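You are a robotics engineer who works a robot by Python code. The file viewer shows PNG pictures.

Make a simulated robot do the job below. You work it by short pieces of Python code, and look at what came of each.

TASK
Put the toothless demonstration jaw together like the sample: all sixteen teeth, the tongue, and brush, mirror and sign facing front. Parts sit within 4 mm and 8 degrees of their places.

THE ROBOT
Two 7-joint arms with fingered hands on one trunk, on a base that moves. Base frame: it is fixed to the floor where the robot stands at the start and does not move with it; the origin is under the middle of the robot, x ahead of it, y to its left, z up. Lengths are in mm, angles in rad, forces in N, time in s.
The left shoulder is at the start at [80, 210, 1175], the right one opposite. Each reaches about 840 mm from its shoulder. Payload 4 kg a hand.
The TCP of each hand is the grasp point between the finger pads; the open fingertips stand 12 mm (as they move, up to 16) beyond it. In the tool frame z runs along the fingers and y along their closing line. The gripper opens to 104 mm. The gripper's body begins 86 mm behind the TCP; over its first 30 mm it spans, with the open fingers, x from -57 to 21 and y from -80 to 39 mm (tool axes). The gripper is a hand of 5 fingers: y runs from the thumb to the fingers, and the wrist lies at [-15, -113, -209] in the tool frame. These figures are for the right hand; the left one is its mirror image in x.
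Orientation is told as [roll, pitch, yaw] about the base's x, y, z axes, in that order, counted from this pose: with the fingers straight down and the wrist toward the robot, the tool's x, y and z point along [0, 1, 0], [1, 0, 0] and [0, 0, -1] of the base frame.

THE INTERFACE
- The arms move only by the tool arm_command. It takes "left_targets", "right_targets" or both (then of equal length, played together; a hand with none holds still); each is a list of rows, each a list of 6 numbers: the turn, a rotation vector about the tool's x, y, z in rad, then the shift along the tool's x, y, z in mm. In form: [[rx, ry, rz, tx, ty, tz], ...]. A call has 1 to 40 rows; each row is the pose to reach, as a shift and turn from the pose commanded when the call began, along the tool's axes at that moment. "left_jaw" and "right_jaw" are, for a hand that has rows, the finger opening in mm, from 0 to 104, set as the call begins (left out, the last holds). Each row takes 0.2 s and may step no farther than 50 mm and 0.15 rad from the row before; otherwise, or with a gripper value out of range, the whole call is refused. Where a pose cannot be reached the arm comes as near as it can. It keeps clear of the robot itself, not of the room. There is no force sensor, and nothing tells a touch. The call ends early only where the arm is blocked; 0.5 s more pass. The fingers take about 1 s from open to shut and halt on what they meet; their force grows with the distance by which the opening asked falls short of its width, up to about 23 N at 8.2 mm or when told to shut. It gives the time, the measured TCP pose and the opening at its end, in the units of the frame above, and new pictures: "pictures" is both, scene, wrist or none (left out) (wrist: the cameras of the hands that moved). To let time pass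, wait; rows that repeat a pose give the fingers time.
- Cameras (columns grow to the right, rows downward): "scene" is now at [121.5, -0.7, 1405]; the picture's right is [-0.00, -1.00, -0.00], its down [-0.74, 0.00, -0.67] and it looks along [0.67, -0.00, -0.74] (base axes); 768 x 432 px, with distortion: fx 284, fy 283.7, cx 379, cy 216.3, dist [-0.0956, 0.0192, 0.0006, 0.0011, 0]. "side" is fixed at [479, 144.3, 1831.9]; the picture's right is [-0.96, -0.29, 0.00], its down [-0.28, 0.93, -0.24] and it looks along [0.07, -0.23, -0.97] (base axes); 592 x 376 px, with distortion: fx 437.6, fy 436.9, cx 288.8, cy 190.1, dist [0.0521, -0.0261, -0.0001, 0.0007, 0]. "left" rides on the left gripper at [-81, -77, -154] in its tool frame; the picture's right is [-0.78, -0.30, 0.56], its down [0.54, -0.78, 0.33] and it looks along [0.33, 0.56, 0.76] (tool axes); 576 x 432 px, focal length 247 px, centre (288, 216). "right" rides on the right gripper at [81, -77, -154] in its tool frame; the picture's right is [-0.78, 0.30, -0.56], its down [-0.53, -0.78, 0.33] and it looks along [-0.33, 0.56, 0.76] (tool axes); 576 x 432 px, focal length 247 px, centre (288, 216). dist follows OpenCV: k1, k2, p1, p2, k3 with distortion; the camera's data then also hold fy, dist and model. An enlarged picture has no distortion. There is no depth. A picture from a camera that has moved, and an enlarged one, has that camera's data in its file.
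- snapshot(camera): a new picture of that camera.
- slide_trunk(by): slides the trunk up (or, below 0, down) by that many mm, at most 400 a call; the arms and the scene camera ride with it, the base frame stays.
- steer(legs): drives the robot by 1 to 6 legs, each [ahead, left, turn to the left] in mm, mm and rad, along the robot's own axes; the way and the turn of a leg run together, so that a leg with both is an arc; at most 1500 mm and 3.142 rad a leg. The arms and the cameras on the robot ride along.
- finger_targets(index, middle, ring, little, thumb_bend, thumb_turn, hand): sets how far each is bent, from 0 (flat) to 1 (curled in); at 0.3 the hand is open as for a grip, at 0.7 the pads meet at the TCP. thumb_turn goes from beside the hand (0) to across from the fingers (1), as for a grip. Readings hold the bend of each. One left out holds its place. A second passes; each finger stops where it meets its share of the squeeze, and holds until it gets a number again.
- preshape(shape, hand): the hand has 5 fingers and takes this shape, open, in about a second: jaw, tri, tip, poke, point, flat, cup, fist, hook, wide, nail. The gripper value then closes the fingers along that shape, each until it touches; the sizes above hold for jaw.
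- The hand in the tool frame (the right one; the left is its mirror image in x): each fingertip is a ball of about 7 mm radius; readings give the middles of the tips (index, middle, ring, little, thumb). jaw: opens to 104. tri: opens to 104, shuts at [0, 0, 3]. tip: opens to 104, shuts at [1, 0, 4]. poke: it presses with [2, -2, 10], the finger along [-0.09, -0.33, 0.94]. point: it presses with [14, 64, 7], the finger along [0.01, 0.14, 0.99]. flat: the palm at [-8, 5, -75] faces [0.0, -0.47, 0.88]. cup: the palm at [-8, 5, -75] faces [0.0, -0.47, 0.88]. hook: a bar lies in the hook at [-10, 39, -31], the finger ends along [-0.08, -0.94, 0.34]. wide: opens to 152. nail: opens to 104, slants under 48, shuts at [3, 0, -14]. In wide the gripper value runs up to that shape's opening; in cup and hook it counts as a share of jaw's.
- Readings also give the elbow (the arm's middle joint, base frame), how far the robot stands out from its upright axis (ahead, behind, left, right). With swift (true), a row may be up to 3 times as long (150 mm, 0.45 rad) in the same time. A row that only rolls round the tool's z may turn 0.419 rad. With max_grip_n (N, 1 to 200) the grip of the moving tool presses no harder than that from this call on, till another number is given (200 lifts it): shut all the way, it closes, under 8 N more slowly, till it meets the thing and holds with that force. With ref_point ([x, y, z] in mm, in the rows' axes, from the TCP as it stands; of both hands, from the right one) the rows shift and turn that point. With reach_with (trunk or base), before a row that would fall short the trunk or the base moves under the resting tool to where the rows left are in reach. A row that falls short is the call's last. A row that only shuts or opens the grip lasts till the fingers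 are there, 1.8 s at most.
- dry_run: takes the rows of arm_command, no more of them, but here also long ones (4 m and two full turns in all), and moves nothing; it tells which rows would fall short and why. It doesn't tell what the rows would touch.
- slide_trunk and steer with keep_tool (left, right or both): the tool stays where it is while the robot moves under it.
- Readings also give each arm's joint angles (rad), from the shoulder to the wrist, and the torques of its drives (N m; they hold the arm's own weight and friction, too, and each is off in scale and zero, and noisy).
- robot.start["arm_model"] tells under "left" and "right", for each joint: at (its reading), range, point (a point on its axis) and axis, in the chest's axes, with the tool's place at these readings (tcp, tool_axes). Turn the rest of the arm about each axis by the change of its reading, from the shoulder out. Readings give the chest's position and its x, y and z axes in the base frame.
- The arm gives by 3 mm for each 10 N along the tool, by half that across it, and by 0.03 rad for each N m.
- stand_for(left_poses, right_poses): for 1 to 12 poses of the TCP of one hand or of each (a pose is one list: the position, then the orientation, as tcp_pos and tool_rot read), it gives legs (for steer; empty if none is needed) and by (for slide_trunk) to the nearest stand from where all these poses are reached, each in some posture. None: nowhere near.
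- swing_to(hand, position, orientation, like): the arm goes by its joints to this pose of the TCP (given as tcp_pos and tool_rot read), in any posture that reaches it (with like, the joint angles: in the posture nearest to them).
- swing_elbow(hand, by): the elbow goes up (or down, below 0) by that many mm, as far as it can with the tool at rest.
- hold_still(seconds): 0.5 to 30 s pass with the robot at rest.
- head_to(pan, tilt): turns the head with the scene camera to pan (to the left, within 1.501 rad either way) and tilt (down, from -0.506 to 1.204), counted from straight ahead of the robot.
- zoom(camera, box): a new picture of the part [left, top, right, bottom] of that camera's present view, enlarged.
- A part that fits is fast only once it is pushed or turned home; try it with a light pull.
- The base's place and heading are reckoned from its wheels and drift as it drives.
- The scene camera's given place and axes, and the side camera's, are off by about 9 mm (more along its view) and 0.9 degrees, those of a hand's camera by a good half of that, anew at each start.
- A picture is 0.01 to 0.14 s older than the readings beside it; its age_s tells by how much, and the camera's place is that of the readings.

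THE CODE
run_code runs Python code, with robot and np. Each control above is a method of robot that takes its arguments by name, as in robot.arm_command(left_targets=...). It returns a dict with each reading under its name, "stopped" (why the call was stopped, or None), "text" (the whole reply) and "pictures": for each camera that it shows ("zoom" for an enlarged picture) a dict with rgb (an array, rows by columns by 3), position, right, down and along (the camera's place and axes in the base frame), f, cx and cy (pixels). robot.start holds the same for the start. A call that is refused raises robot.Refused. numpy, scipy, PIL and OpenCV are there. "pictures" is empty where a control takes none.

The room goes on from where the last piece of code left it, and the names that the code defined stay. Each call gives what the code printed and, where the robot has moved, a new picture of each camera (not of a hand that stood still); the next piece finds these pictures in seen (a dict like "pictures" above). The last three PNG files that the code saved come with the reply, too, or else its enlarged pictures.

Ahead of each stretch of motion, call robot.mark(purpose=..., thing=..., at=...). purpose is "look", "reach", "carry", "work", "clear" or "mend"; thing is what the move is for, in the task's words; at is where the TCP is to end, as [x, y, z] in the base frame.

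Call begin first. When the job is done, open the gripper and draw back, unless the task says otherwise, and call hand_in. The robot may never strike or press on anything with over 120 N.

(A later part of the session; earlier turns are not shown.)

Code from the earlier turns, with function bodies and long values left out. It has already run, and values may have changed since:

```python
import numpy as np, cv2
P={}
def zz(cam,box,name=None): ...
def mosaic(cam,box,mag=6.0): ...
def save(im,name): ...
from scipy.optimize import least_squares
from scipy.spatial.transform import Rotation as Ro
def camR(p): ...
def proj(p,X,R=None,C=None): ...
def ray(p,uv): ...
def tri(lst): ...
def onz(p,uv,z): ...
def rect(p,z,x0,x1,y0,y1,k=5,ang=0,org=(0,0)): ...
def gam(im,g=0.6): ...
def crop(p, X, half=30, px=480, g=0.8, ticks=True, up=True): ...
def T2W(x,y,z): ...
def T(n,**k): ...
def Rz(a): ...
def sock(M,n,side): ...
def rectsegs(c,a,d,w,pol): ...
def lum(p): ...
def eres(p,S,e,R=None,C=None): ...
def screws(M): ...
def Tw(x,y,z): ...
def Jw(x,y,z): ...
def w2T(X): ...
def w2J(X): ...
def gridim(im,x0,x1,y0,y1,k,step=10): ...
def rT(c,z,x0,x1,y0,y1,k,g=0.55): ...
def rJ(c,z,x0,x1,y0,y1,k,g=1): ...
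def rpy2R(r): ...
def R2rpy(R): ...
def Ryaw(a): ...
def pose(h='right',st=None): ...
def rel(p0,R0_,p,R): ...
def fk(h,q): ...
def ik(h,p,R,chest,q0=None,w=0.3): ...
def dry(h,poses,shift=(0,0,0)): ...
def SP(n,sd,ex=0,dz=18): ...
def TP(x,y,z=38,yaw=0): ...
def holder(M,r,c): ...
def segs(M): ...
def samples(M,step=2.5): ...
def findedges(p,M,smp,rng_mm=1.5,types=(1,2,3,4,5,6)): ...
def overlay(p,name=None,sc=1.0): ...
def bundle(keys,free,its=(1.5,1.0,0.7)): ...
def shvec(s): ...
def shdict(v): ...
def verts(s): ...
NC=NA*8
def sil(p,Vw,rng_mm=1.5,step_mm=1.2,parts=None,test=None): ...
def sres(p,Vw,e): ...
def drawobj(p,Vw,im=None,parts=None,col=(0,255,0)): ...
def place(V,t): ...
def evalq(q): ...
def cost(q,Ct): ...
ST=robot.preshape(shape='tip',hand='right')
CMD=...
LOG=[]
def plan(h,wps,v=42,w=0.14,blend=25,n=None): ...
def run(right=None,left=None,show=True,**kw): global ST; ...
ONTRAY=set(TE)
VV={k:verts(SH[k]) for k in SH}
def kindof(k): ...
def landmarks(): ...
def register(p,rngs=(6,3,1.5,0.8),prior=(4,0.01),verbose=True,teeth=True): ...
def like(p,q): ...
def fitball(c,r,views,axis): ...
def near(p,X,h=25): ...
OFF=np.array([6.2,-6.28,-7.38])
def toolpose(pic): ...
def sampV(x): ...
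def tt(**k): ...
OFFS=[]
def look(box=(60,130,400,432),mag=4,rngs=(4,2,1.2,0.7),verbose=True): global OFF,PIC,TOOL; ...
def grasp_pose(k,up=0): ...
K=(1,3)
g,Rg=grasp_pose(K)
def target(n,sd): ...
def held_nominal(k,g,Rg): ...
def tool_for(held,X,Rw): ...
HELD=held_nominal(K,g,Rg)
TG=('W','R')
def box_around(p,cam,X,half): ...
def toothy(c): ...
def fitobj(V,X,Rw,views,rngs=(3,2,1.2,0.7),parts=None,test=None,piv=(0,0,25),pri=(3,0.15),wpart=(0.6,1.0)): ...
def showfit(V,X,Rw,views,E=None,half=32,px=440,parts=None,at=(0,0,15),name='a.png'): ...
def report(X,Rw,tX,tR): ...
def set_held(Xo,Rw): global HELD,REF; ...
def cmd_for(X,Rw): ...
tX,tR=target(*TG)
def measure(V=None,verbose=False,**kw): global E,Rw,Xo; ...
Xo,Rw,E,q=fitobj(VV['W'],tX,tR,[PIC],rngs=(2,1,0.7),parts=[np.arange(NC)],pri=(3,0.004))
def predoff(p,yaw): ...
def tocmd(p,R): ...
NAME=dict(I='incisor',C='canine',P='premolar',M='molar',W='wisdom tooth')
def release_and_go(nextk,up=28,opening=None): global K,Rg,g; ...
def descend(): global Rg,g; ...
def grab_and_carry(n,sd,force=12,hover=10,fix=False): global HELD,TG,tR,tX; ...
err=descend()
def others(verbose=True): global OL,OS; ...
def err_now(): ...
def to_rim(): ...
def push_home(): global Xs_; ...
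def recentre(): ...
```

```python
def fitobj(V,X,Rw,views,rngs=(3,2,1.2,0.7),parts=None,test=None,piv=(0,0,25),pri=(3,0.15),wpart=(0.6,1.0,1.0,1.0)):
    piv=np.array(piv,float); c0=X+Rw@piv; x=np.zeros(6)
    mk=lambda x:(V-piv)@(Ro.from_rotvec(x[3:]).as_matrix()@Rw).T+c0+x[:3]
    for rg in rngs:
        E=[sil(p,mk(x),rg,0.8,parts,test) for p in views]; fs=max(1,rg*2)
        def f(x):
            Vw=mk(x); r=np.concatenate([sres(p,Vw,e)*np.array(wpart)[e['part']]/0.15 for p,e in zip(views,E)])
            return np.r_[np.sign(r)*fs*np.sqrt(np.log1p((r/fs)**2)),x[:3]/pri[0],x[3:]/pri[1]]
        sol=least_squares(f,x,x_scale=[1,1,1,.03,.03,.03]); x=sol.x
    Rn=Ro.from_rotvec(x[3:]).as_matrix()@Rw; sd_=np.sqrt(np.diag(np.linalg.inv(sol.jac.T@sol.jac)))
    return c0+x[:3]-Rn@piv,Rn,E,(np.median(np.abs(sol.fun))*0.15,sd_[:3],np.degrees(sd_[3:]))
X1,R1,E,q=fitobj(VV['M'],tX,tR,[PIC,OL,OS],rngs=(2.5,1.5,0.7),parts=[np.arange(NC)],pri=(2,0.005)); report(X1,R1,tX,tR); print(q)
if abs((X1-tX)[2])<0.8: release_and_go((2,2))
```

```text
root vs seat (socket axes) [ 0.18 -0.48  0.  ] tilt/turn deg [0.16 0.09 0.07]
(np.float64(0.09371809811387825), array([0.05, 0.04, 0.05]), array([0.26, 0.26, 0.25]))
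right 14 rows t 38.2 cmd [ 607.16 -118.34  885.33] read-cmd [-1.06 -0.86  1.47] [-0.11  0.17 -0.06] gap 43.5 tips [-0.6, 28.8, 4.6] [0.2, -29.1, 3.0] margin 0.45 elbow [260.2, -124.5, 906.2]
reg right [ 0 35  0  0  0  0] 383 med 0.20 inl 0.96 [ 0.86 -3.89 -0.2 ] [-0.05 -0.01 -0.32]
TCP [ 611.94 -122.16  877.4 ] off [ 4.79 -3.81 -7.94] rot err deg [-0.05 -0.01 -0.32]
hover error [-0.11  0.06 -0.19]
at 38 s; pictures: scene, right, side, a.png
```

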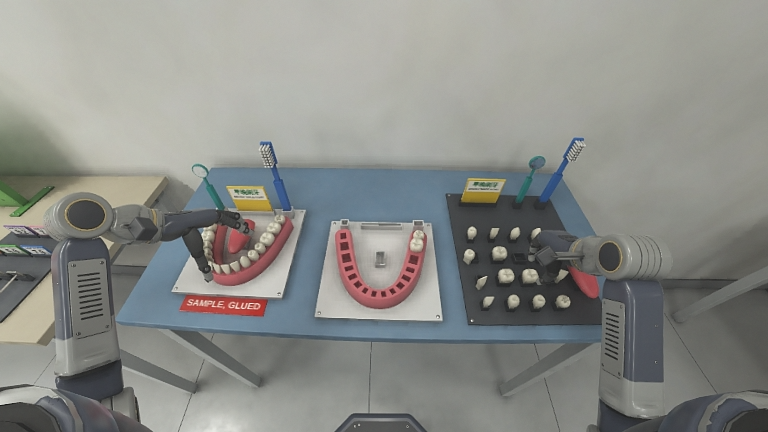

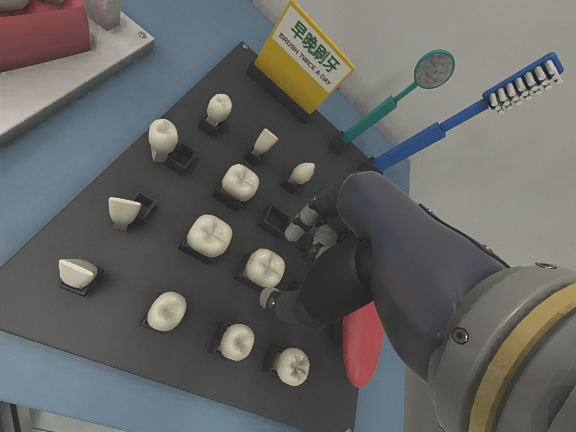

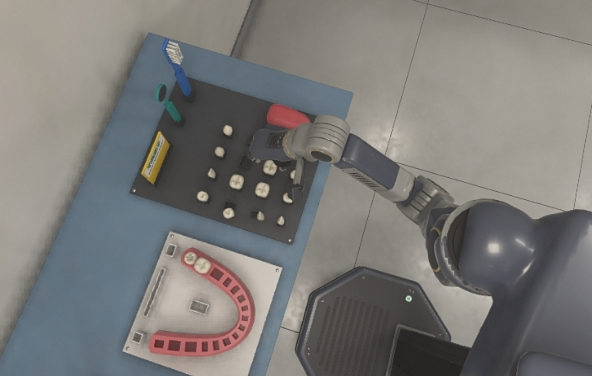

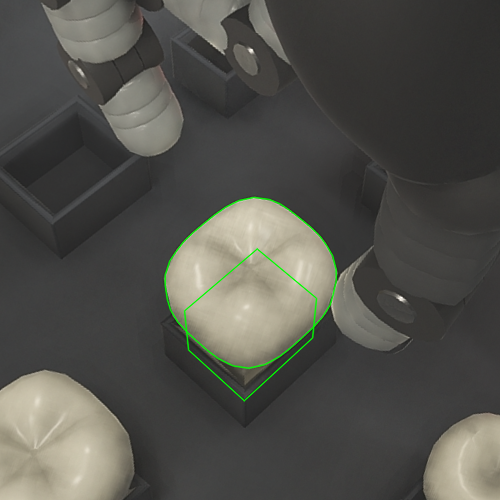

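```python
for c,yaw,off,dr in OFFS:
    ls=[l for l in LOG if l[0]=='right' and np.allclose(l[1][0],c)]
    s_=ls[0][2]; q=np.array(s_['right_joint angles']); p,R,_=fk('right',q); p=p+[164.8,217,1174.5]
    print(s_['time_s'],c.round(),'yaw %.0f'%np.degrees(yaw),'vis-cmd',off,'fk-cmd',p-c,'vis-fk',c+off-p,'read-cmd',s_['right_tcp_pos']-c)
```

```text
9.6 [ 667. -174.  857.] yaw -1 vis-cmd [ 5.91 -5.79 -7.09] fk-cmd [-3.04 -2.19  4.82] vis-fk [  8.95  -3.61 -11.91] read-cmd [-0.71 -2.7   3.93]
9.6 [ 667. -174.  857.] yaw -1 vis-cmd [ 5.95 -5.58 -6.79] fk-cmd [-3.04 -2.19  4.82] vis-fk [  8.99  -3.39 -11.61] read-cmd [-0.71 -2.7   3.93]
14.9 [709. 136. 908.] yaw 78 vis-cmd [ 7.29  0.99 -9.2 ] fk-cmd [-2.18 -0.85  2.86] vis-fk [  9.47   1.84 -12.06] read-cmd [-0.12  0.13  0.01]
15.8 [706. 131. 902.] yaw 77 vis-cmd [ 6.98  1.05 -8.82] fk-cmd [-2.89 -0.59  2.91] vis-fk [  9.87   1.64 -11.73] read-cmd [-0.4  -0.08 -0.86]
17.3 [707. 131. 878.] yaw 79 vis-cmd [ 6.31  0.96 -8.41] fk-cmd [-3.86 -0.52  3.12] vis-fk [ 10.17   1.48 -11.53] read-cmd [-1.69 -0.15  0.58]
17.8 [707. 131. 875.] yaw 79 vis-cmd [ 6.29  1.05 -6.45] fk-cmd [-3.11 -0.45  4.74] vis-fk [  9.39   1.49 -11.19] read-cmd [-1.79 -0.05  2.58]
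18.7 [707. 131. 881.] yaw 79 vis-cmd [ 5.51  0.75 -8.74] fk-cmd [-4.35 -0.94  2.87] vis-fk [  9.86   1.69 -11.62] read-cmd [-1.79 -0.35  0.88]
24.4 [ 669. -118.  885.] yaw -1 vis-cmd [ 6.01 -2.56 -8.52] fk-cmd [-3.21  0.05  2.19] vis-fk [  9.22  -2.61 -10.71] read-cmd [-2.25  0.21  0.57]
25.5 [ 669. -121.  858.] yaw -1 vis-cmd [ 4.9  -2.55 -8.27] fk-cmd [-4.21  0.77  2.79] vis-fk [  9.12  -3.32 -11.06] read-cmd [-2.08  0.5   1.89]
30.6 [678. 135. 910.] yaw 76 vis-cmd [ 6.73 -1.24 -6.8 ] fk-cmd [-2.51 -2.33  5.81] vis-fk [  9.24   1.09 -12.61] read-cmd [-1.03 -1.63  2.37]
31.5 [678. 140. 900.] yaw 77 vis-cmd [ 4.19 -0.15 -8.  ] fk-cmd [-5.56 -1.01  4.18] vis-fk [  9.75   0.87 -12.18] read-cmd [-3.83 -1.32  0.16]
32.1 [680. 138. 899.] yaw 77 vis-cmd [ 4.11  0.41 -8.65] fk-cmd [-5.33 -1.81  3.35] vis-fk [  9.44   2.21 -12.  ] read-cmd [-2.82 -0.19 -0.01]
33.4 [682. 138. 877.] yaw 79 vis-cmd [ 4.39  0.69 -7.83] fk-cmd [-4.25 -0.83  4.77] vis-fk [  8.64   1.52 -12.6 ] read-cmd [-2.25  0.41  1.68]
38.2 [ 607. -118.  885.] yaw -1 vis-cmd [ 4.79 -3.81 -7.94] fk-cmd [-3.19 -0.88  2.62] vis-fk [  7.98  -2.94 -10.56] read-cmd [-1.06 -0.86  1.47]
at 38 s; pictures: none, as the robot has not moved
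```

```python
PIN=np.array([0.2,-0.7,3.5])
def descend():
    global g,Rg
    g,Rg=grasp_pose(K); cp,cR=CMD['right']; t=cp+g-TOOL[0]+[0.5,0,0]; R=Rg@TOOL[1].T@cR
    run(right=plan('right',[(t+[0,0,14],R),(t,R)],v=16,blend=6),show=False)
    look(verbose=False); print('grasp error (tool axes)',Rg.T@(TOOL[0]-g),'off',OFF)
    return np.abs((Rg.T@(TOOL[0]-g))).max()
def to_rim():
    set_held(Xo,Rw); ff=np.array([0.6,0,0])
    run(right=plan('right',[cmd_for(tX+ff+[0,0,27],tR),cmd_for(tX+ff+[0,0,23],tR)],v=9,w=0.08,blend=3),show=False)
    measure(); e,a=err_now(); return np.abs(e[:2]).max()<1.9 and np.abs(a).max()<3.5 and e[2]>20.5
def sane():
    e,a=err_now(); return np.abs(e[:2]).max()<7 and np.abs(a).max()<9 and sum(len(e_['i'])>25 for e_ in E)>=2
def whole(n,sd,**kw):
    if descend()>1.6: print('CHECK grasp'); return
    grab_and_carry(n,sd,**kw)
    if not sane(): print('CHECK hover'); return
    ok=to_rim()
    if not ok and sane(): ok=recentre()
    if ok: print('DONE' if push_home() else 'CHECK seat')
    else: print('CHECK rim')
whole('M1','R')
```

```text
grasp error (tool axes) [ 0.96 -0.34  1.05] off [ 3.97 -2.84 -8.99]
right 1 rows t 40.7 cmd [ 608.17 -118.41  857.52] read-cmd [-3.47  0.91  0.48] [-0.11  0.16  0.24] gap 22.7 tips [-0.3, 17.2, 3.9] [-0.3, -21.6, 3.4] margin 0.49 elbow [247.2, -104.7, 897.3]
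right 16 rows t 44.4 cmd [645.51 146.91 908.09] read-cmd [-2.01 -3.41 -0.39] [-0.09  0.43 -0.27] gap 22.6 tips [-0.3, 17.2, 3.9] [-0.3, -21.6, 3.4] margin 0.51 elbow [415.8, -133.3, 976.0]
off [ 4.33 -1.66 -9.12] [ 0.09  0.26 -0.6 ]
fit 0.10 [0.03 0.03 0.03] [0.11 0.12 0.2 ] [96, 106, 98]
root vs seat (socket axes) [-2.87 -0.96 29.86] tilt/turn deg [-0.12 -0.14 -0.99]
slip in hand [-0.87 -1.2   0.15] [-0.12 -0.4   0.39]
off [ 4.13 -0.42 -8.94] [ 0.13  0.22 -0.52]
fit 0.09 [0.03 0.03 0.04] [0.12 0.12 0.24] [81, 94, 96]
root vs seat (socket axes) [ 1.25 -0.04 23.39] tilt/turn deg [-0.02  0.01  0.14]
slip in hand [ 0.01 -0.08 -0.21] [ 0.07  0.01 -0.06]
right 5 rows t 46.4 cmd [646.19 148.78 876.54] read-cmd [-1.99 -2.08  1.26] [-0.13  0.29 -0.09] gap 22.5 tips [-0.3, 17.2, 3.9] [-0.3, -21.6, 3.4] margin 0.56 elbow [406.6, -128.2, 962.2]
SEATED? fit 0.08 [47, 39, 97] root vs seat (socket axes) [ 0.04 -0.65 -0.34] tilt/turn deg [-0.5   0.37 -0.32]
  by the tool [ 0.45 -0.55 -0.82] torques [13.07, 4.54, 3.26]
DONE
at 46 s; pictures: scene, right, side, a.png, b.png
```

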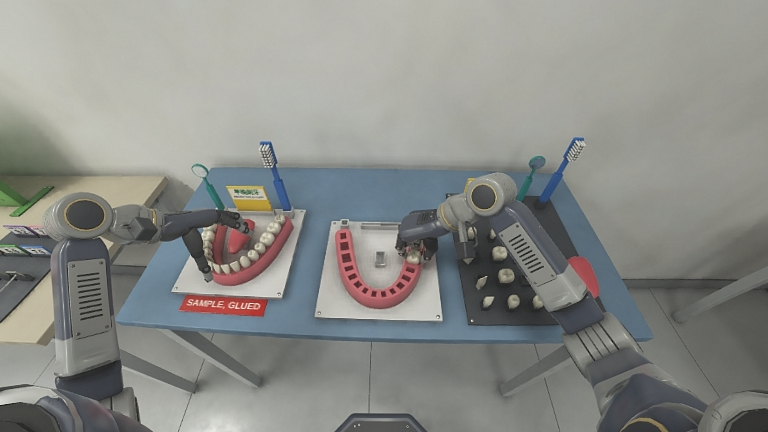

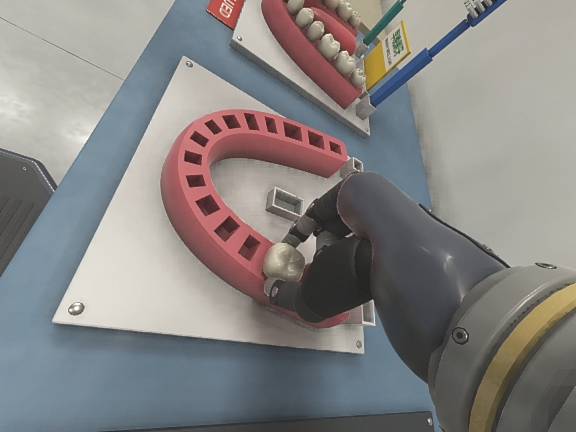

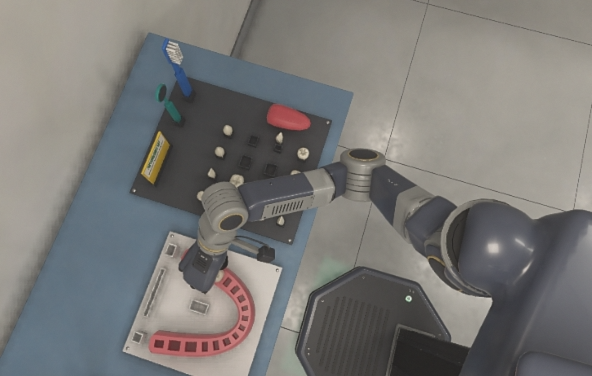

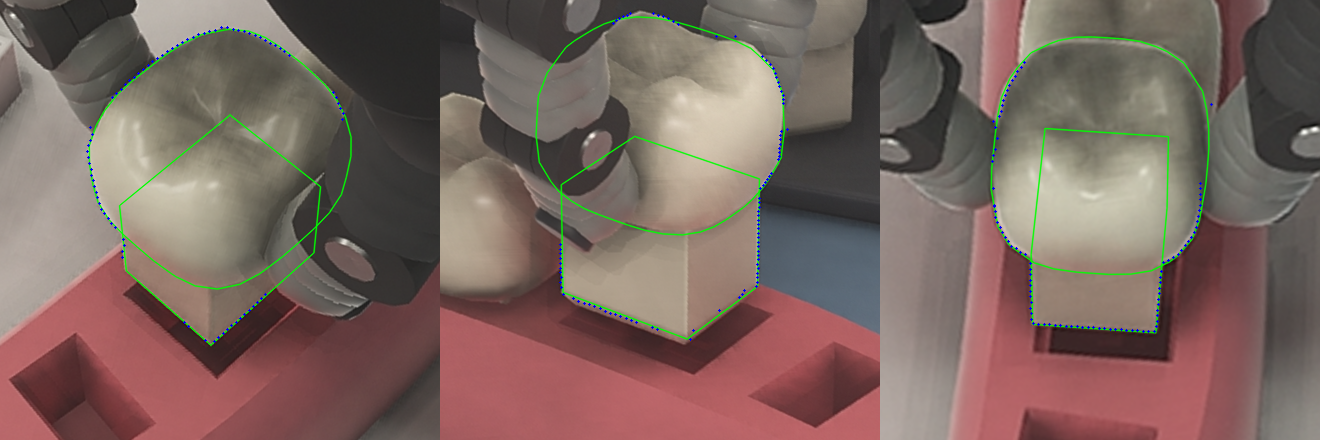

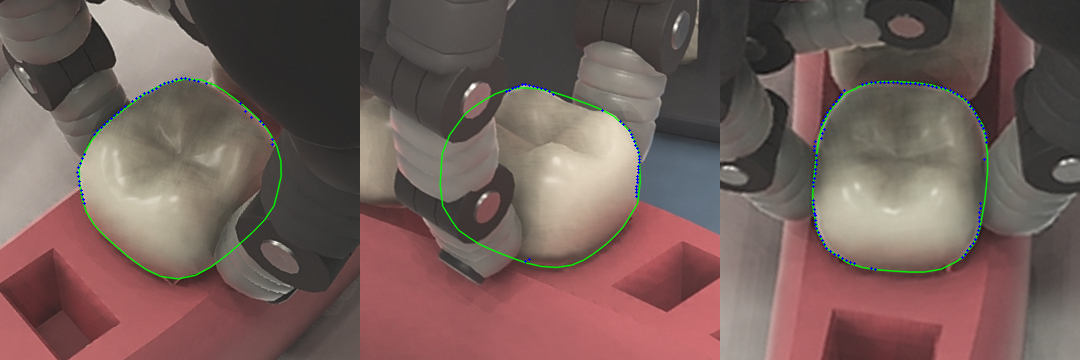

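```python
release_and_go((3,2)); whole('P2','R')
```

```text
right 14 rows t 51.2 cmd [ 545.84 -116.83  887.21] read-cmd [-1.84  0.73 -0.21] [ 0.01  0.23 -0.18] gap 39.5 tips [0.6, 27.4, 3.6] [0.9, -29.3, 2.2] margin 0.30 elbow [223.5, -69.8, 880.2]
reg right [ 0 19 30  0  0  0] 268 med 0.20 inl 0.98 [ 0.31 -1.41 -0.71] [ 0.02  0.03 -0.53]
TCP [ 549.52 -119.07  877.97] off [ 3.68 -2.23 -9.24] rot err deg [ 0.02  0.03 -0.53]
hover error [ 0.05  1.57 -0.62]
grasp error (tool axes) [-1.28 -0.33 -0.87] off [ 2.82 -3.5  -8.37]
right 1 rows t 53.9 cmd [ 546.29 -118.4   859.83] read-cmd [-2.89  0.2   0.97] [-0.03  0.2  -0.25] gap 16.4 tips [-0.1, 13.2, 4.4] [-0.2, -18.7, 3.6] margin 0.27 elbow [222.5, -27.0, 878.0]
right 15 rows t 57.4 cmd [620.99 156.5  911.93] read-cmd [-1.89 -0.2   0.37] [-0.04  0.22  0.06] gap 16.2 tips [-0.1, 13.2, 4.4] [-0.2, -18.7, 3.6] margin 0.49 elbow [403.0, -125.3, 960.8]
off [ 4.04  0.79 -8.37] [ 0.12  0.18 -0.33]
fit 0.04 [0.02 0.03 0.04] [0.11 0.09 0.22] [79, 107, 77]
root vs seat (socket axes) [ 0.6   0.14 32.06] tilt/turn deg [-0.73 -1.17 -0.97]
slip in hand [-0.32 -1.   -0.37] [-1.13 -0.94  0.64]
off [ 3.83  0.84 -7.21] [ 0.34  0.03 -0.45]
fit 0.04 [0.03 0.03 0.04] [0.11 0.1  0.22] [73, 104, 75]
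root vs seat (socket axes) [ 0.34 -0.35 24.26] tilt/turn deg [-0.08 -0.23 -0.05]
slip in hand [ 0.01 -0.03 -0.11] [ 0.04 -0.04 -0.07]
right 5 rows t 59.4 cmd [622.33 156.37 877.25] read-cmd [-3.23 -0.97  3.05] [-0.06  0.14 -0.23] gap 16.2 tips [-0.1, 13.2, 4.4] [-0.2, -18.7, 3.6] margin 0.52 elbow [393.3, -122.9, 946.9]
SEATED? fit 0.05 [53, 62, 74] root vs seat (socket axes) [-0.41 -0.01 -0.34] tilt/turn deg [-0.19  0.02 -0.06]
  by the tool [-0.4  -0.1  -0.61] torques [11.85, 4.19, 3.83]
DONE
at 59 s; pictures: scene, right, side, a.png, b.png
```

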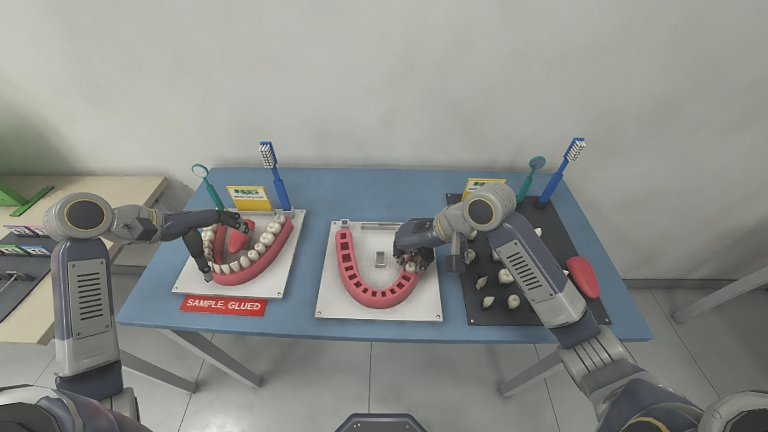

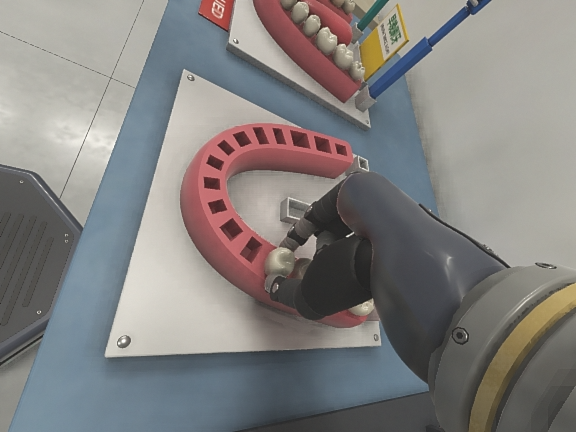

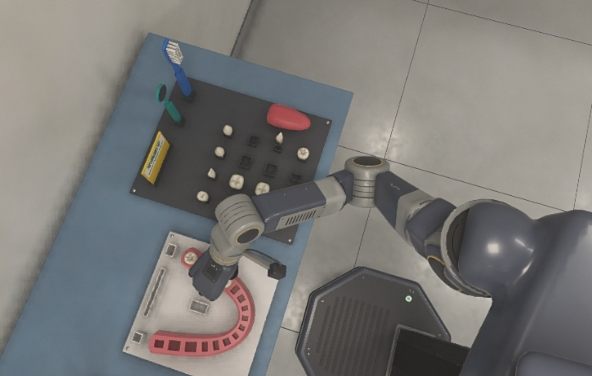

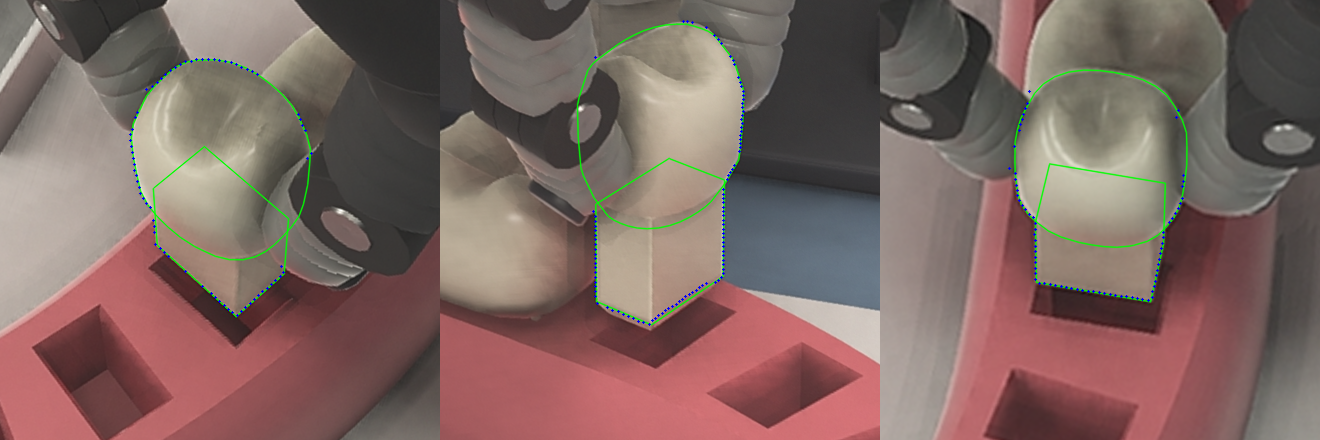

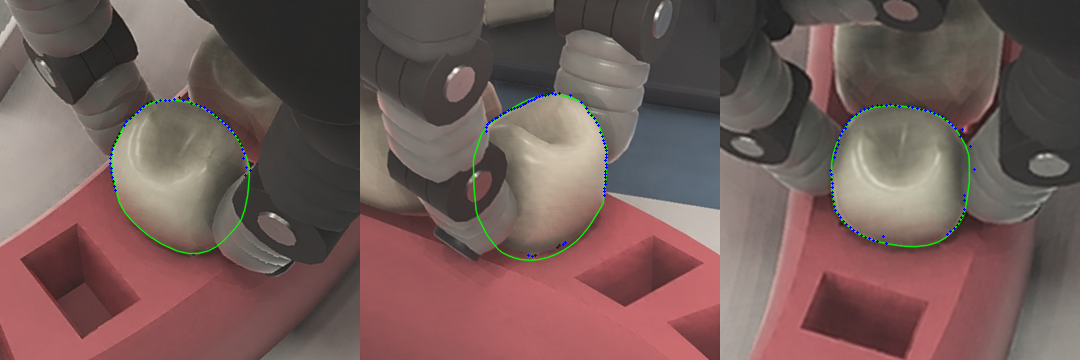

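```python
_run=run
def run(right=None,left=None,show=True,**kw):
    if right and len(right)>4:
        t=robot.dry_run(right_targets=[rel(*CMD['right'],p,R) for p,R in right])['text']
        if not t.startswith('every row is in reach'): raise RuntimeError('dry run: '+t)
    r=_run(right,left,show,**kw)
    if r['stopped']: raise RuntimeError('stopped')
    return r
release_and_go((3,1)); whole('P1','R')
```

```text
right 13 rows t 64.0 cmd [547.89 -62.1  887.5 ] read-cmd [-1.89  0.1   1.6 ] [ 0.    0.11 -0.01] gap 37.2 tips [0.3, 25.9, 4.1] [-0.3, -27.0, 2.8] margin 0.30 elbow [230.5, -39.1, 879.5]
reg right [ 0 23 30  0  0  0] 265 med 0.17 inl 0.96 [-0.03 -3.11 -0.86] [ 0.09 -0.06 -0.24]
TCP [550.85 -64.63 880.08] off [ 2.96 -2.53 -7.42] rot err deg [ 0.09 -0.06 -0.24]
hover error [-0.03 -0.81  1.49]
grasp error (tool axes) [-0.48  1.65  0.22] off [ 4.1  -3.05 -7.64]
CHECK grasp
at 65 s; pictures: scene, right, side, a.png
```

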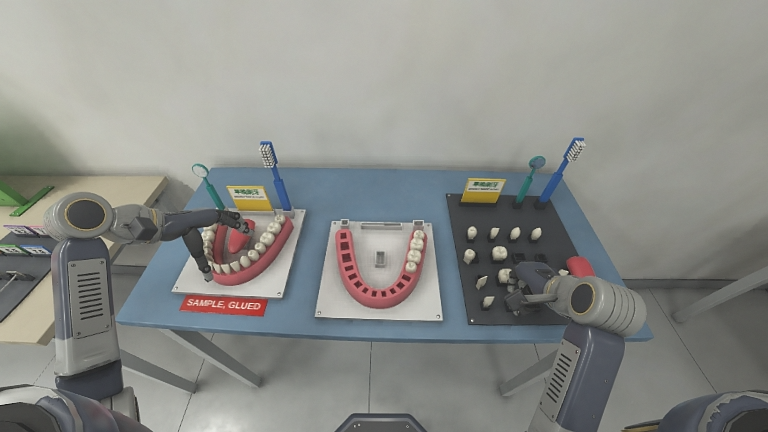

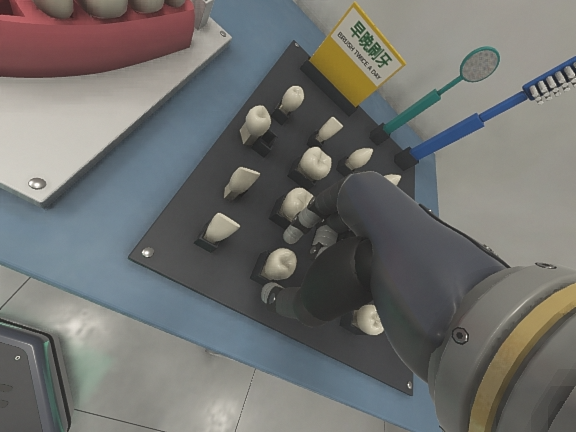

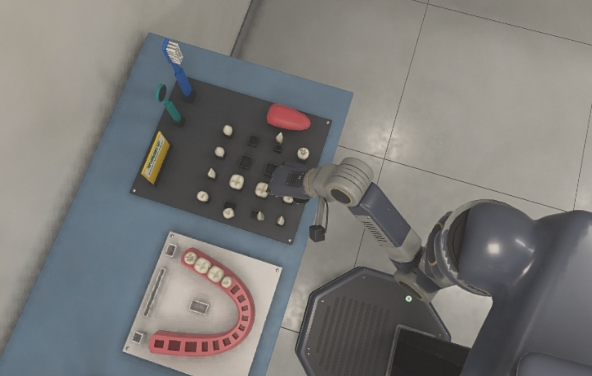

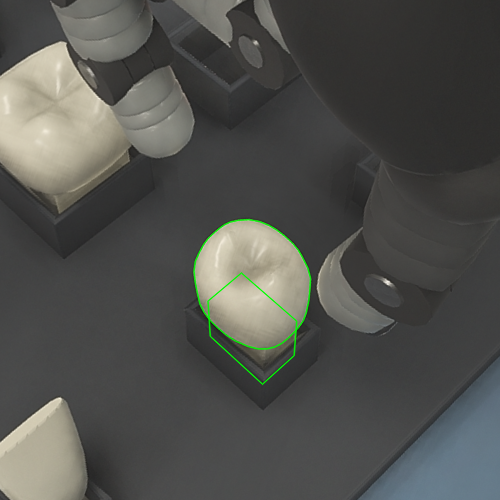

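```python
def rest(n,sd,**kw):
    grab_and_carry(n,sd,**kw)
    if not sane(): print('CHECK hover'); return
    ok=to_rim()
    if not ok and sane(): ok=recentre()
    if ok: print('DONE' if push_home() else 'CHECK seat')
    else: print('CHECK rim')
def whole(n,sd,**kw):
    descend(); e=Rg.T@(TOOL[0]-g)
    if np.any(np.abs(e)>[1.6,2.2,1.8]): print('CHECK grasp'); return
    rest(n,sd,**kw)
rest('P1','R')
```

```text
right 1 rows t 66.4 cmd [548.42 -61.29 858.01] read-cmd [-1.92 -1.31  2.29] [-0.03  0.06 -0.24] gap 17.6 tips [1.6, 13.5, 4.2] [0.1, -18.5, 2.9] margin 0.35 elbow [220.8, 18.6, 874.7]
right 14 rows t 69.7 cmd [600.64 167.74 909.46] read-cmd [-3.14 -0.74 -0.46] [0.13 0.03 0.1 ] gap 16.6 tips [-0.3, 15.2, 4.7] [0.1, -18.5, 2.9] margin 0.50 elbow [385.6, -119.1, 945.5]
off [ 4.03  0.72 -8.86] [ 0.24  0.01 -0.14]
fit 0.05 [0.02 0.03 0.04] [0.1  0.08 0.24] [96, 125, 87]
root vs seat (socket axes) [ 0.68  0.4  29.82] tilt/turn deg [-0.08  1.62 -1.02]
slip in hand [ 0.73 -0.22 -0.01] [ 1.82 -0.22  0.89]
off [ 3.53  1.4  -8.34] [ 0.06 -0.12 -0.27]
fit 0.07 [0.02 0.03 0.04] [0.1  0.09 0.25] [91, 123, 99]
root vs seat (socket axes) [ 0.61  0.14 23.54] tilt/turn deg [-0.17  0.06 -0.19]
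slip in hand [ 0.    0.03 -0.02] [-0.03  0.05  0.05]
right 5 rows t 71.8 cmd [601.13 165.43 877.85] read-cmd [-1.63 -0.03  1.35] [-0.29 -0.2  -0.2 ] gap 16.8 tips [-0.3, 15.2, 4.7] [0.6, -18.8, 3.0] margin 0.57 elbow [358.5, -119.3, 928.8]
SEATED? fit 0.05 [53, 57, 78] root vs seat (socket axes) [ 0.37 -0.53 -0.22] tilt/turn deg [ 0.18 -0.01  0.16]
  by the tool [ 0.7 -1.2 -0.8] torques [11.02, 3.94, 3.02]
DONE
at 72 s; pictures: scene, right, side, a.png, b.png
```

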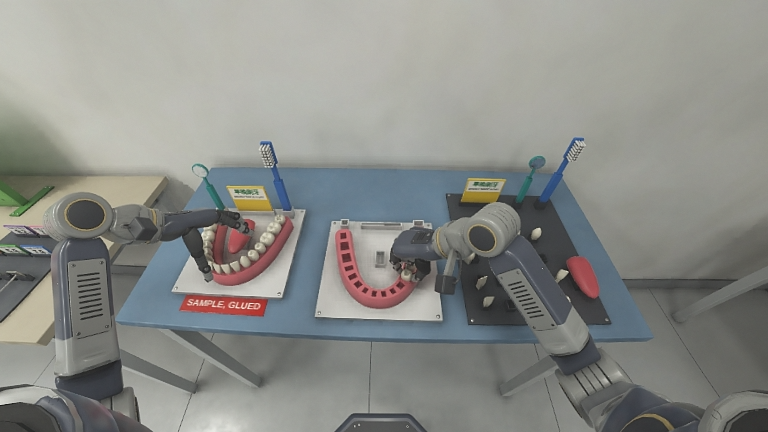

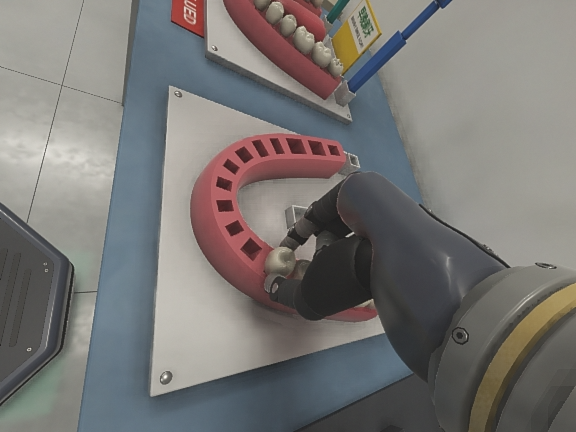

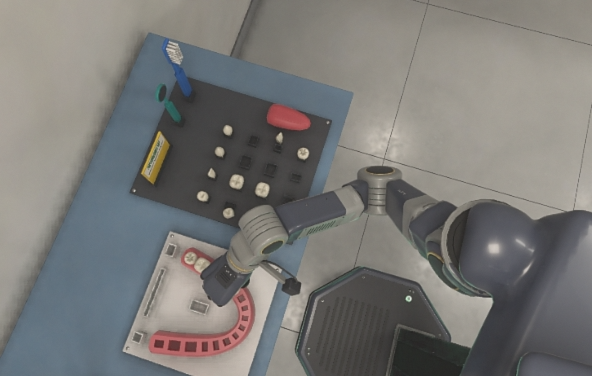

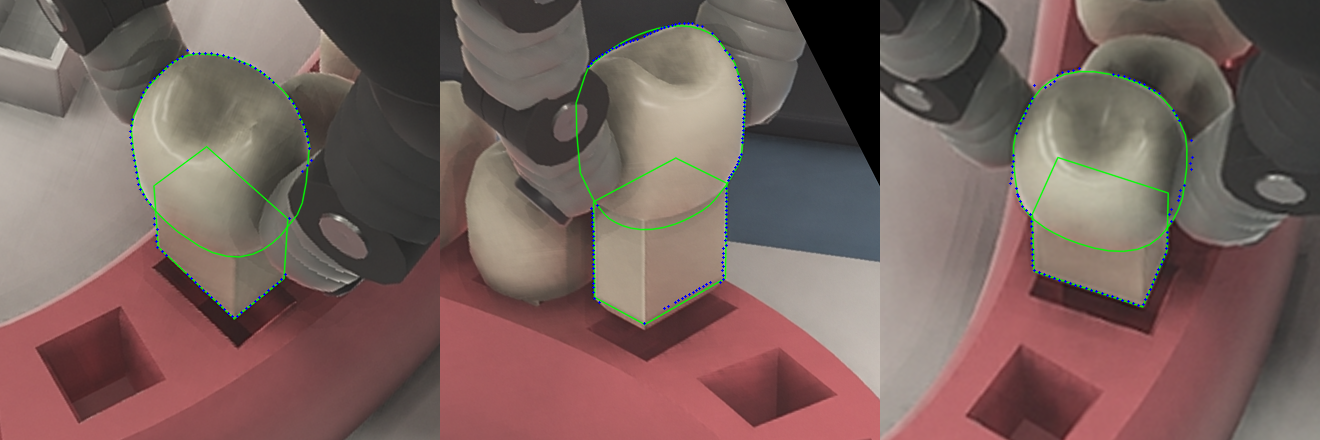

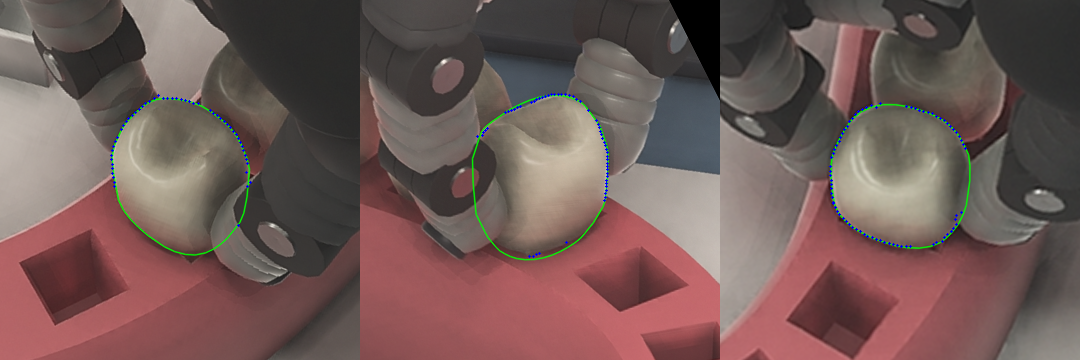

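```python
PIN=np.array([0.2,-1.0,3.6])
release_and_go((0,3)); whole('C','R')
```

```text
right 12 rows t 76.2 cmd [ 730.32 -177.74  886.4 ] read-cmd [-1.12 -1.66 -1.9 ] [-0.06  0.    0.16] gap 34.2 tips [0.6, 23.5, 3.5] [0.8, -25.9, 3.1] margin 0.67 elbow [344.1, -175.6, 961.8]
reg right [ 0 16  0  0  0  0] 134 med 0.20 inl 1.00 [ 2.82 -5.51 -3.15] [-0.11 -0.09 -0.2 ]
TCP [ 737.48 -182.39  875.72] off [  7.15  -4.66 -10.68] rot err deg [-0.11 -0.09 -0.2 ]
hover error [ 0.33 -0.22 -2.97]
grasp error (tool axes) [ 2.07  0.26 -1.1 ] off [ 6.97 -2.6  -9.58]
CHECK grasp
at 78 s; pictures: scene, right, side, a.png
```

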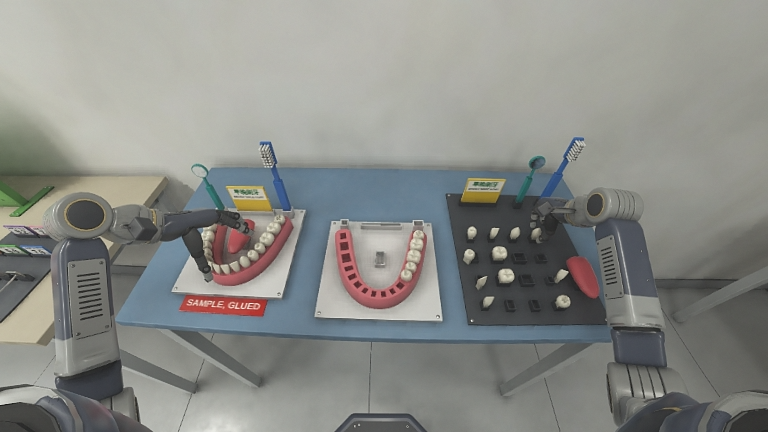

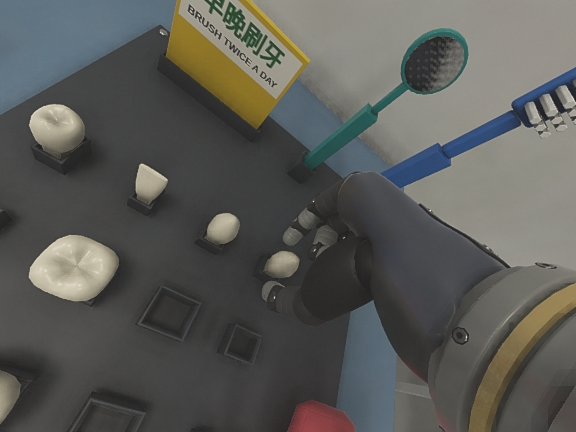

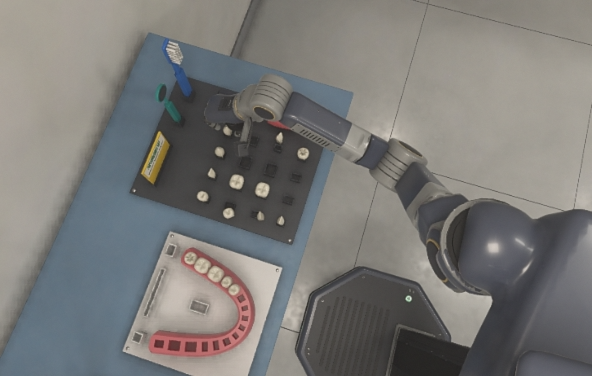

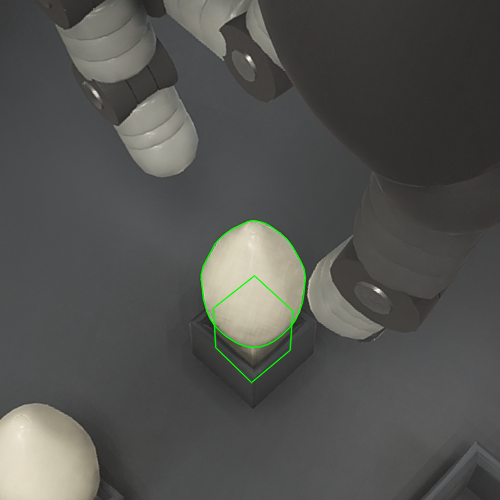

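```python
def nudge(gain=1.0):
    cp,cR=CMD['right']; run(right=[(cp+gain*(g-TOOL[0]),cR)],show=False); look(verbose=False); print('after nudge (tool axes)',Rg.T@(TOOL[0]-g))
def whole(n,sd,lim=(1.5,2.2,1.8),**kw):
    descend()
    if np.any(np.abs(Rg.T@(TOOL[0]-g))>lim): nudge()
    if np.any(np.abs(Rg.T@(TOOL[0]-g))>lim): print('CHECK grasp'); return
    rest(n,sd,**kw)
nudge()
if np.abs(Rg.T@(TOOL[0]-g)).max()<1.5: rest('C','R')
```

```text
after nudge (tool axes) [-0.96 -1.23 -0.02]
right 1 rows t 79.9 cmd [ 730.18 -179.58  860.27] read-cmd [-2.78  1.98 -0.77] [-0.05  0.02 -0.03] gap 12.9 tips [0.2, 12.4, 3.8] [0.4, -17.6, 2.4] margin 0.73 elbow [338.9, -167.3, 950.9]
right 15 rows t 83.8 cmd [580.65 177.91 910.39] read-cmd [-0.45  0.29  0.31] [-0.03  0.32 -0.31] gap 13.0 tips [0.2, 12.4, 3.8] [0.4, -17.6, 2.4] margin 0.47 elbow [380.2, -112.9, 938.5]
off [ 4.42  2.95 -8.81] [-0.04  0.13 -0.56]
fit 0.06 [0.03 0.03 0.06] [0.1  0.08 0.36] [74, 104, 85]
root vs seat (socket axes) [ 1.47 -0.05 30.94] tilt/turn deg [-1.38 -3.38 -1.15]
slip in hand [-0.61 -0.19 -0.49] [-3.51 -1.42  0.58]
off [ 3.71  2.37 -8.48] [ 0.06 -0.23 -0.23]
fit 0.06 [0.02 0.03 0.05] [0.09 0.07 0.4 ] [76, 132, 63]
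root vs seat (socket axes) [-0.23 -0.4  23.55] tilt/turn deg [-0.21 -0.59  1.04]
slip in hand [ 0.04  0.06 -0.24] [-0.24 -0.1  -0.71]
right 5 rows t 86.0 cmd [582.97 178.4  877.48] read-cmd [-1.37  1.3   0.42] [-0.19 -0.1   0.12] gap 13.5 tips [0.2, 12.4, 3.8] [0.4, -17.6, 2.4] margin 0.49 elbow [374.2, -110.5, 931.3]
SEATED? fit 0.08 [35, 79, 43] root vs seat (socket axes) [-0.06 -0.32 -0.07] tilt/turn deg [-0.2   0.8  -0.18]
  by the tool [ 0.52 -0.65 -0.88] torques [9.71, 3.23, 3.07]
DONE
at 86 s; pictures: scene, right, side, a.png, b.png
```

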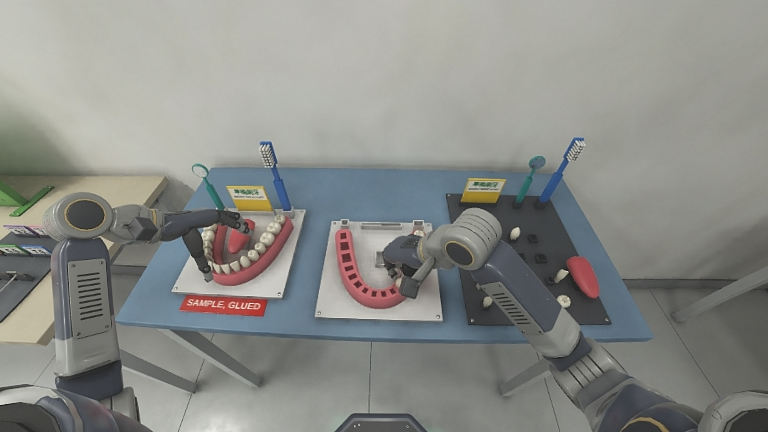

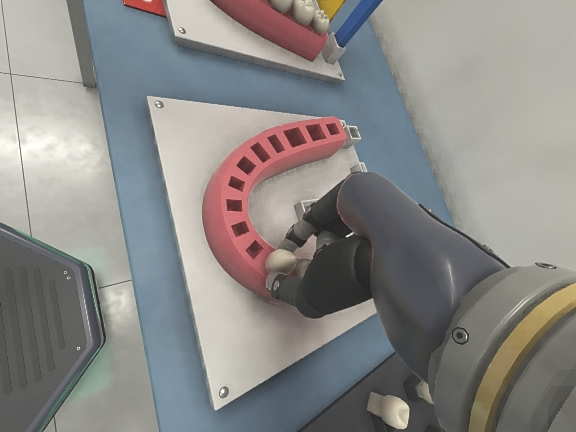

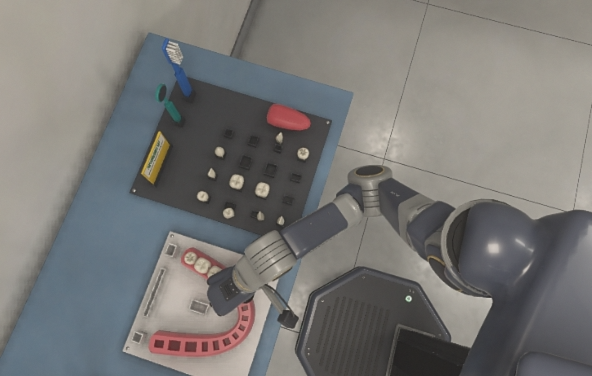

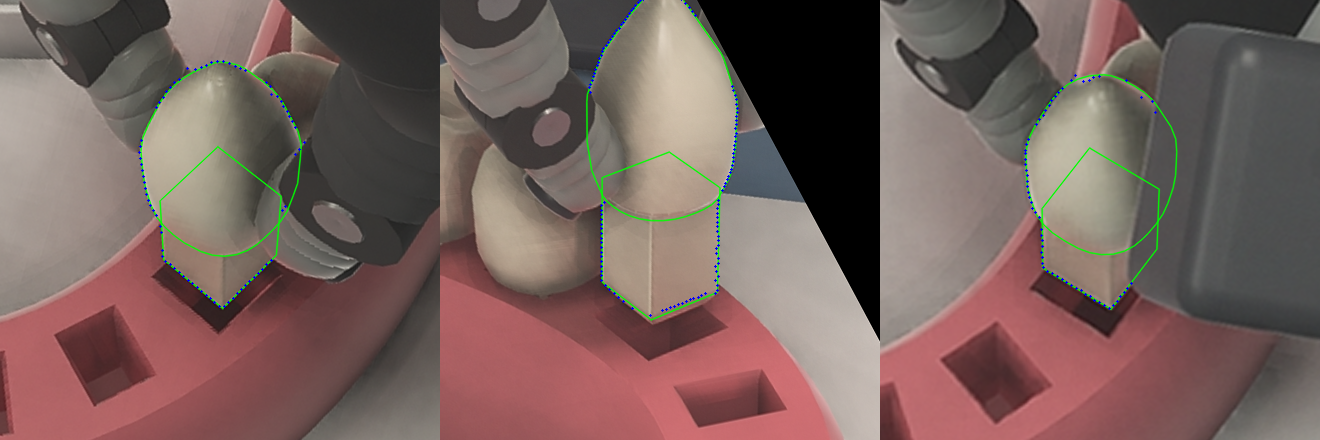

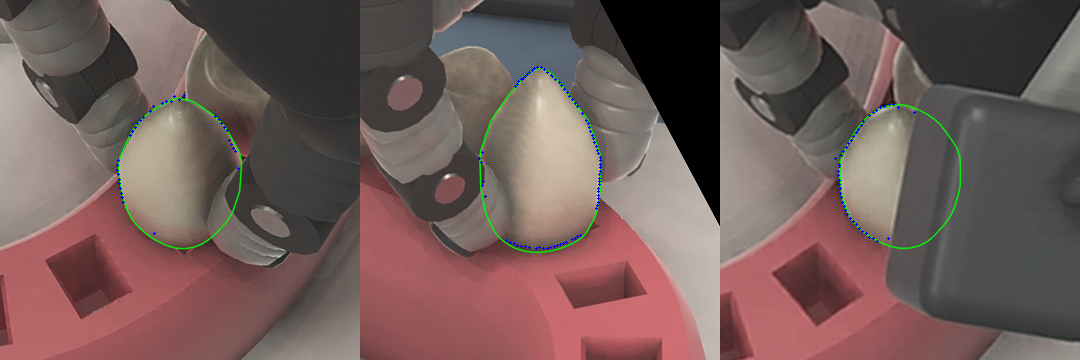

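```python
def others(verbose=True):
    global OL,OS
    OL=mosaic('left',[346,0,576,180]); OL['R'],OL['C']=P['l2']['R'].copy(),P['l2']['C'].copy(); register(OL,(2,1.2,0.7),prior=(1.5,0.003),verbose=verbose)
    OS=mosaic('scene',[322,200,450,325]); OS['R'],OS['C']=P['sc2']['R'].copy(),P['sc2']['C'].copy(); register(OS,(2,1.2,0.7),prior=(1.5,0.003),verbose=verbose)
release_and_go((0,1),opening=30); whole('I2','R')
```

```text
right 10 rows t 90.4 cmd [732.84 -67.26 886.52] read-cmd [-0.94  2.16  1.08] [-0.05  0.17  0.16] gap 29.6 tips [-0.4, 21.7, 4.3] [0.0, -23.4, 3.1] margin 0.61 elbow [361.4, -152.9, 954.3]
reg right [ 0 25  0  1  0  0] 159 med 0.14 inl 0.99 [ 3.34 -2.83 -0.99] [-0.02 -0.07 -0.07]
TCP [740.29 -67.8  877.6 ] off [ 7.45 -0.54 -8.92] rot err deg [-0.02 -0.07 -0.07]
hover error [0.33 0.66 0.41]
grasp error (tool axes) [-1.56 -0.1   0.05] off [ 6.81 -2.09 -8.97]
after nudge (tool axes) [-0.62 -0.08 -0.26]
right 1 rows t 93.4 cmd [733.15 -66.36 858.16] read-cmd [-1.75  0.36  0.74] [-0.07 -0.01  0.09] gap 8.3 tips [0.7, 9.3, 4.6] [0.6, -14.3, 2.9] margin 0.68 elbow [352.4, -146.2, 941.8]
right 13 rows t 97.2 cmd [567.11 193.62 909.52] read-cmd [-0.81 -0.22  0.78] [-0.15  0.45  0.06] gap 8.4 tips [1.0, 8.9, 4.0] [0.6, -13.1, 3.0] margin 0.36 elbow [392.6, -99.1, 932.9]
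off [ 5.24  1.21 -8.55] [-0.22  0.27 -0.33]
fit 0.06 [0.02 0.04 0.05] [0.13 0.08 0.31] [62, 104, 16]
root vs seat (socket axes) [-2.5  -1.7  30.96] tilt/turn deg [-0.64  3.96  0.43]
slip in hand [ 0.65 -2.09  0.17] [ 3.61 -0.59 -0.77]
off [ 3.62  0.65 -6.83] [ 0.02 -0.1  -0.29]
fit 0.06 [0.02 0.03 0.04] [0.1  0.07 0.26] [78, 134, 46]
root vs seat (socket axes) [-0.89  0.06 24.86] tilt/turn deg [ 0.01 -0.41  0.2 ]
slip in hand [ 0.05  0.01 -0.13] [ 0.04  0.01 -0.15]
right 5 rows t 99.3 cmd [568.68 195.3  875.52] read-cmd [-1.88 -0.8   1.68] [0.19 0.16 0.32] gap 8.7 tips [1.1, 9.5, 3.6] [0.6, -13.1, 3.0] margin 0.47 elbow [338.6, -100.1, 909.0]
SEATED? fit 0.08 [37, 56, 34] root vs seat (socket axes) [ 0.95 -0.48 -0.2 ] tilt/turn deg [-0.92 -0.36  0.16]
  by the tool [ 0.91  0.39 -0.77] torques [6.82, 2.38, 2.53]
DONE
at 99 s; pictures: scene, right, side, a.png, b.png
```

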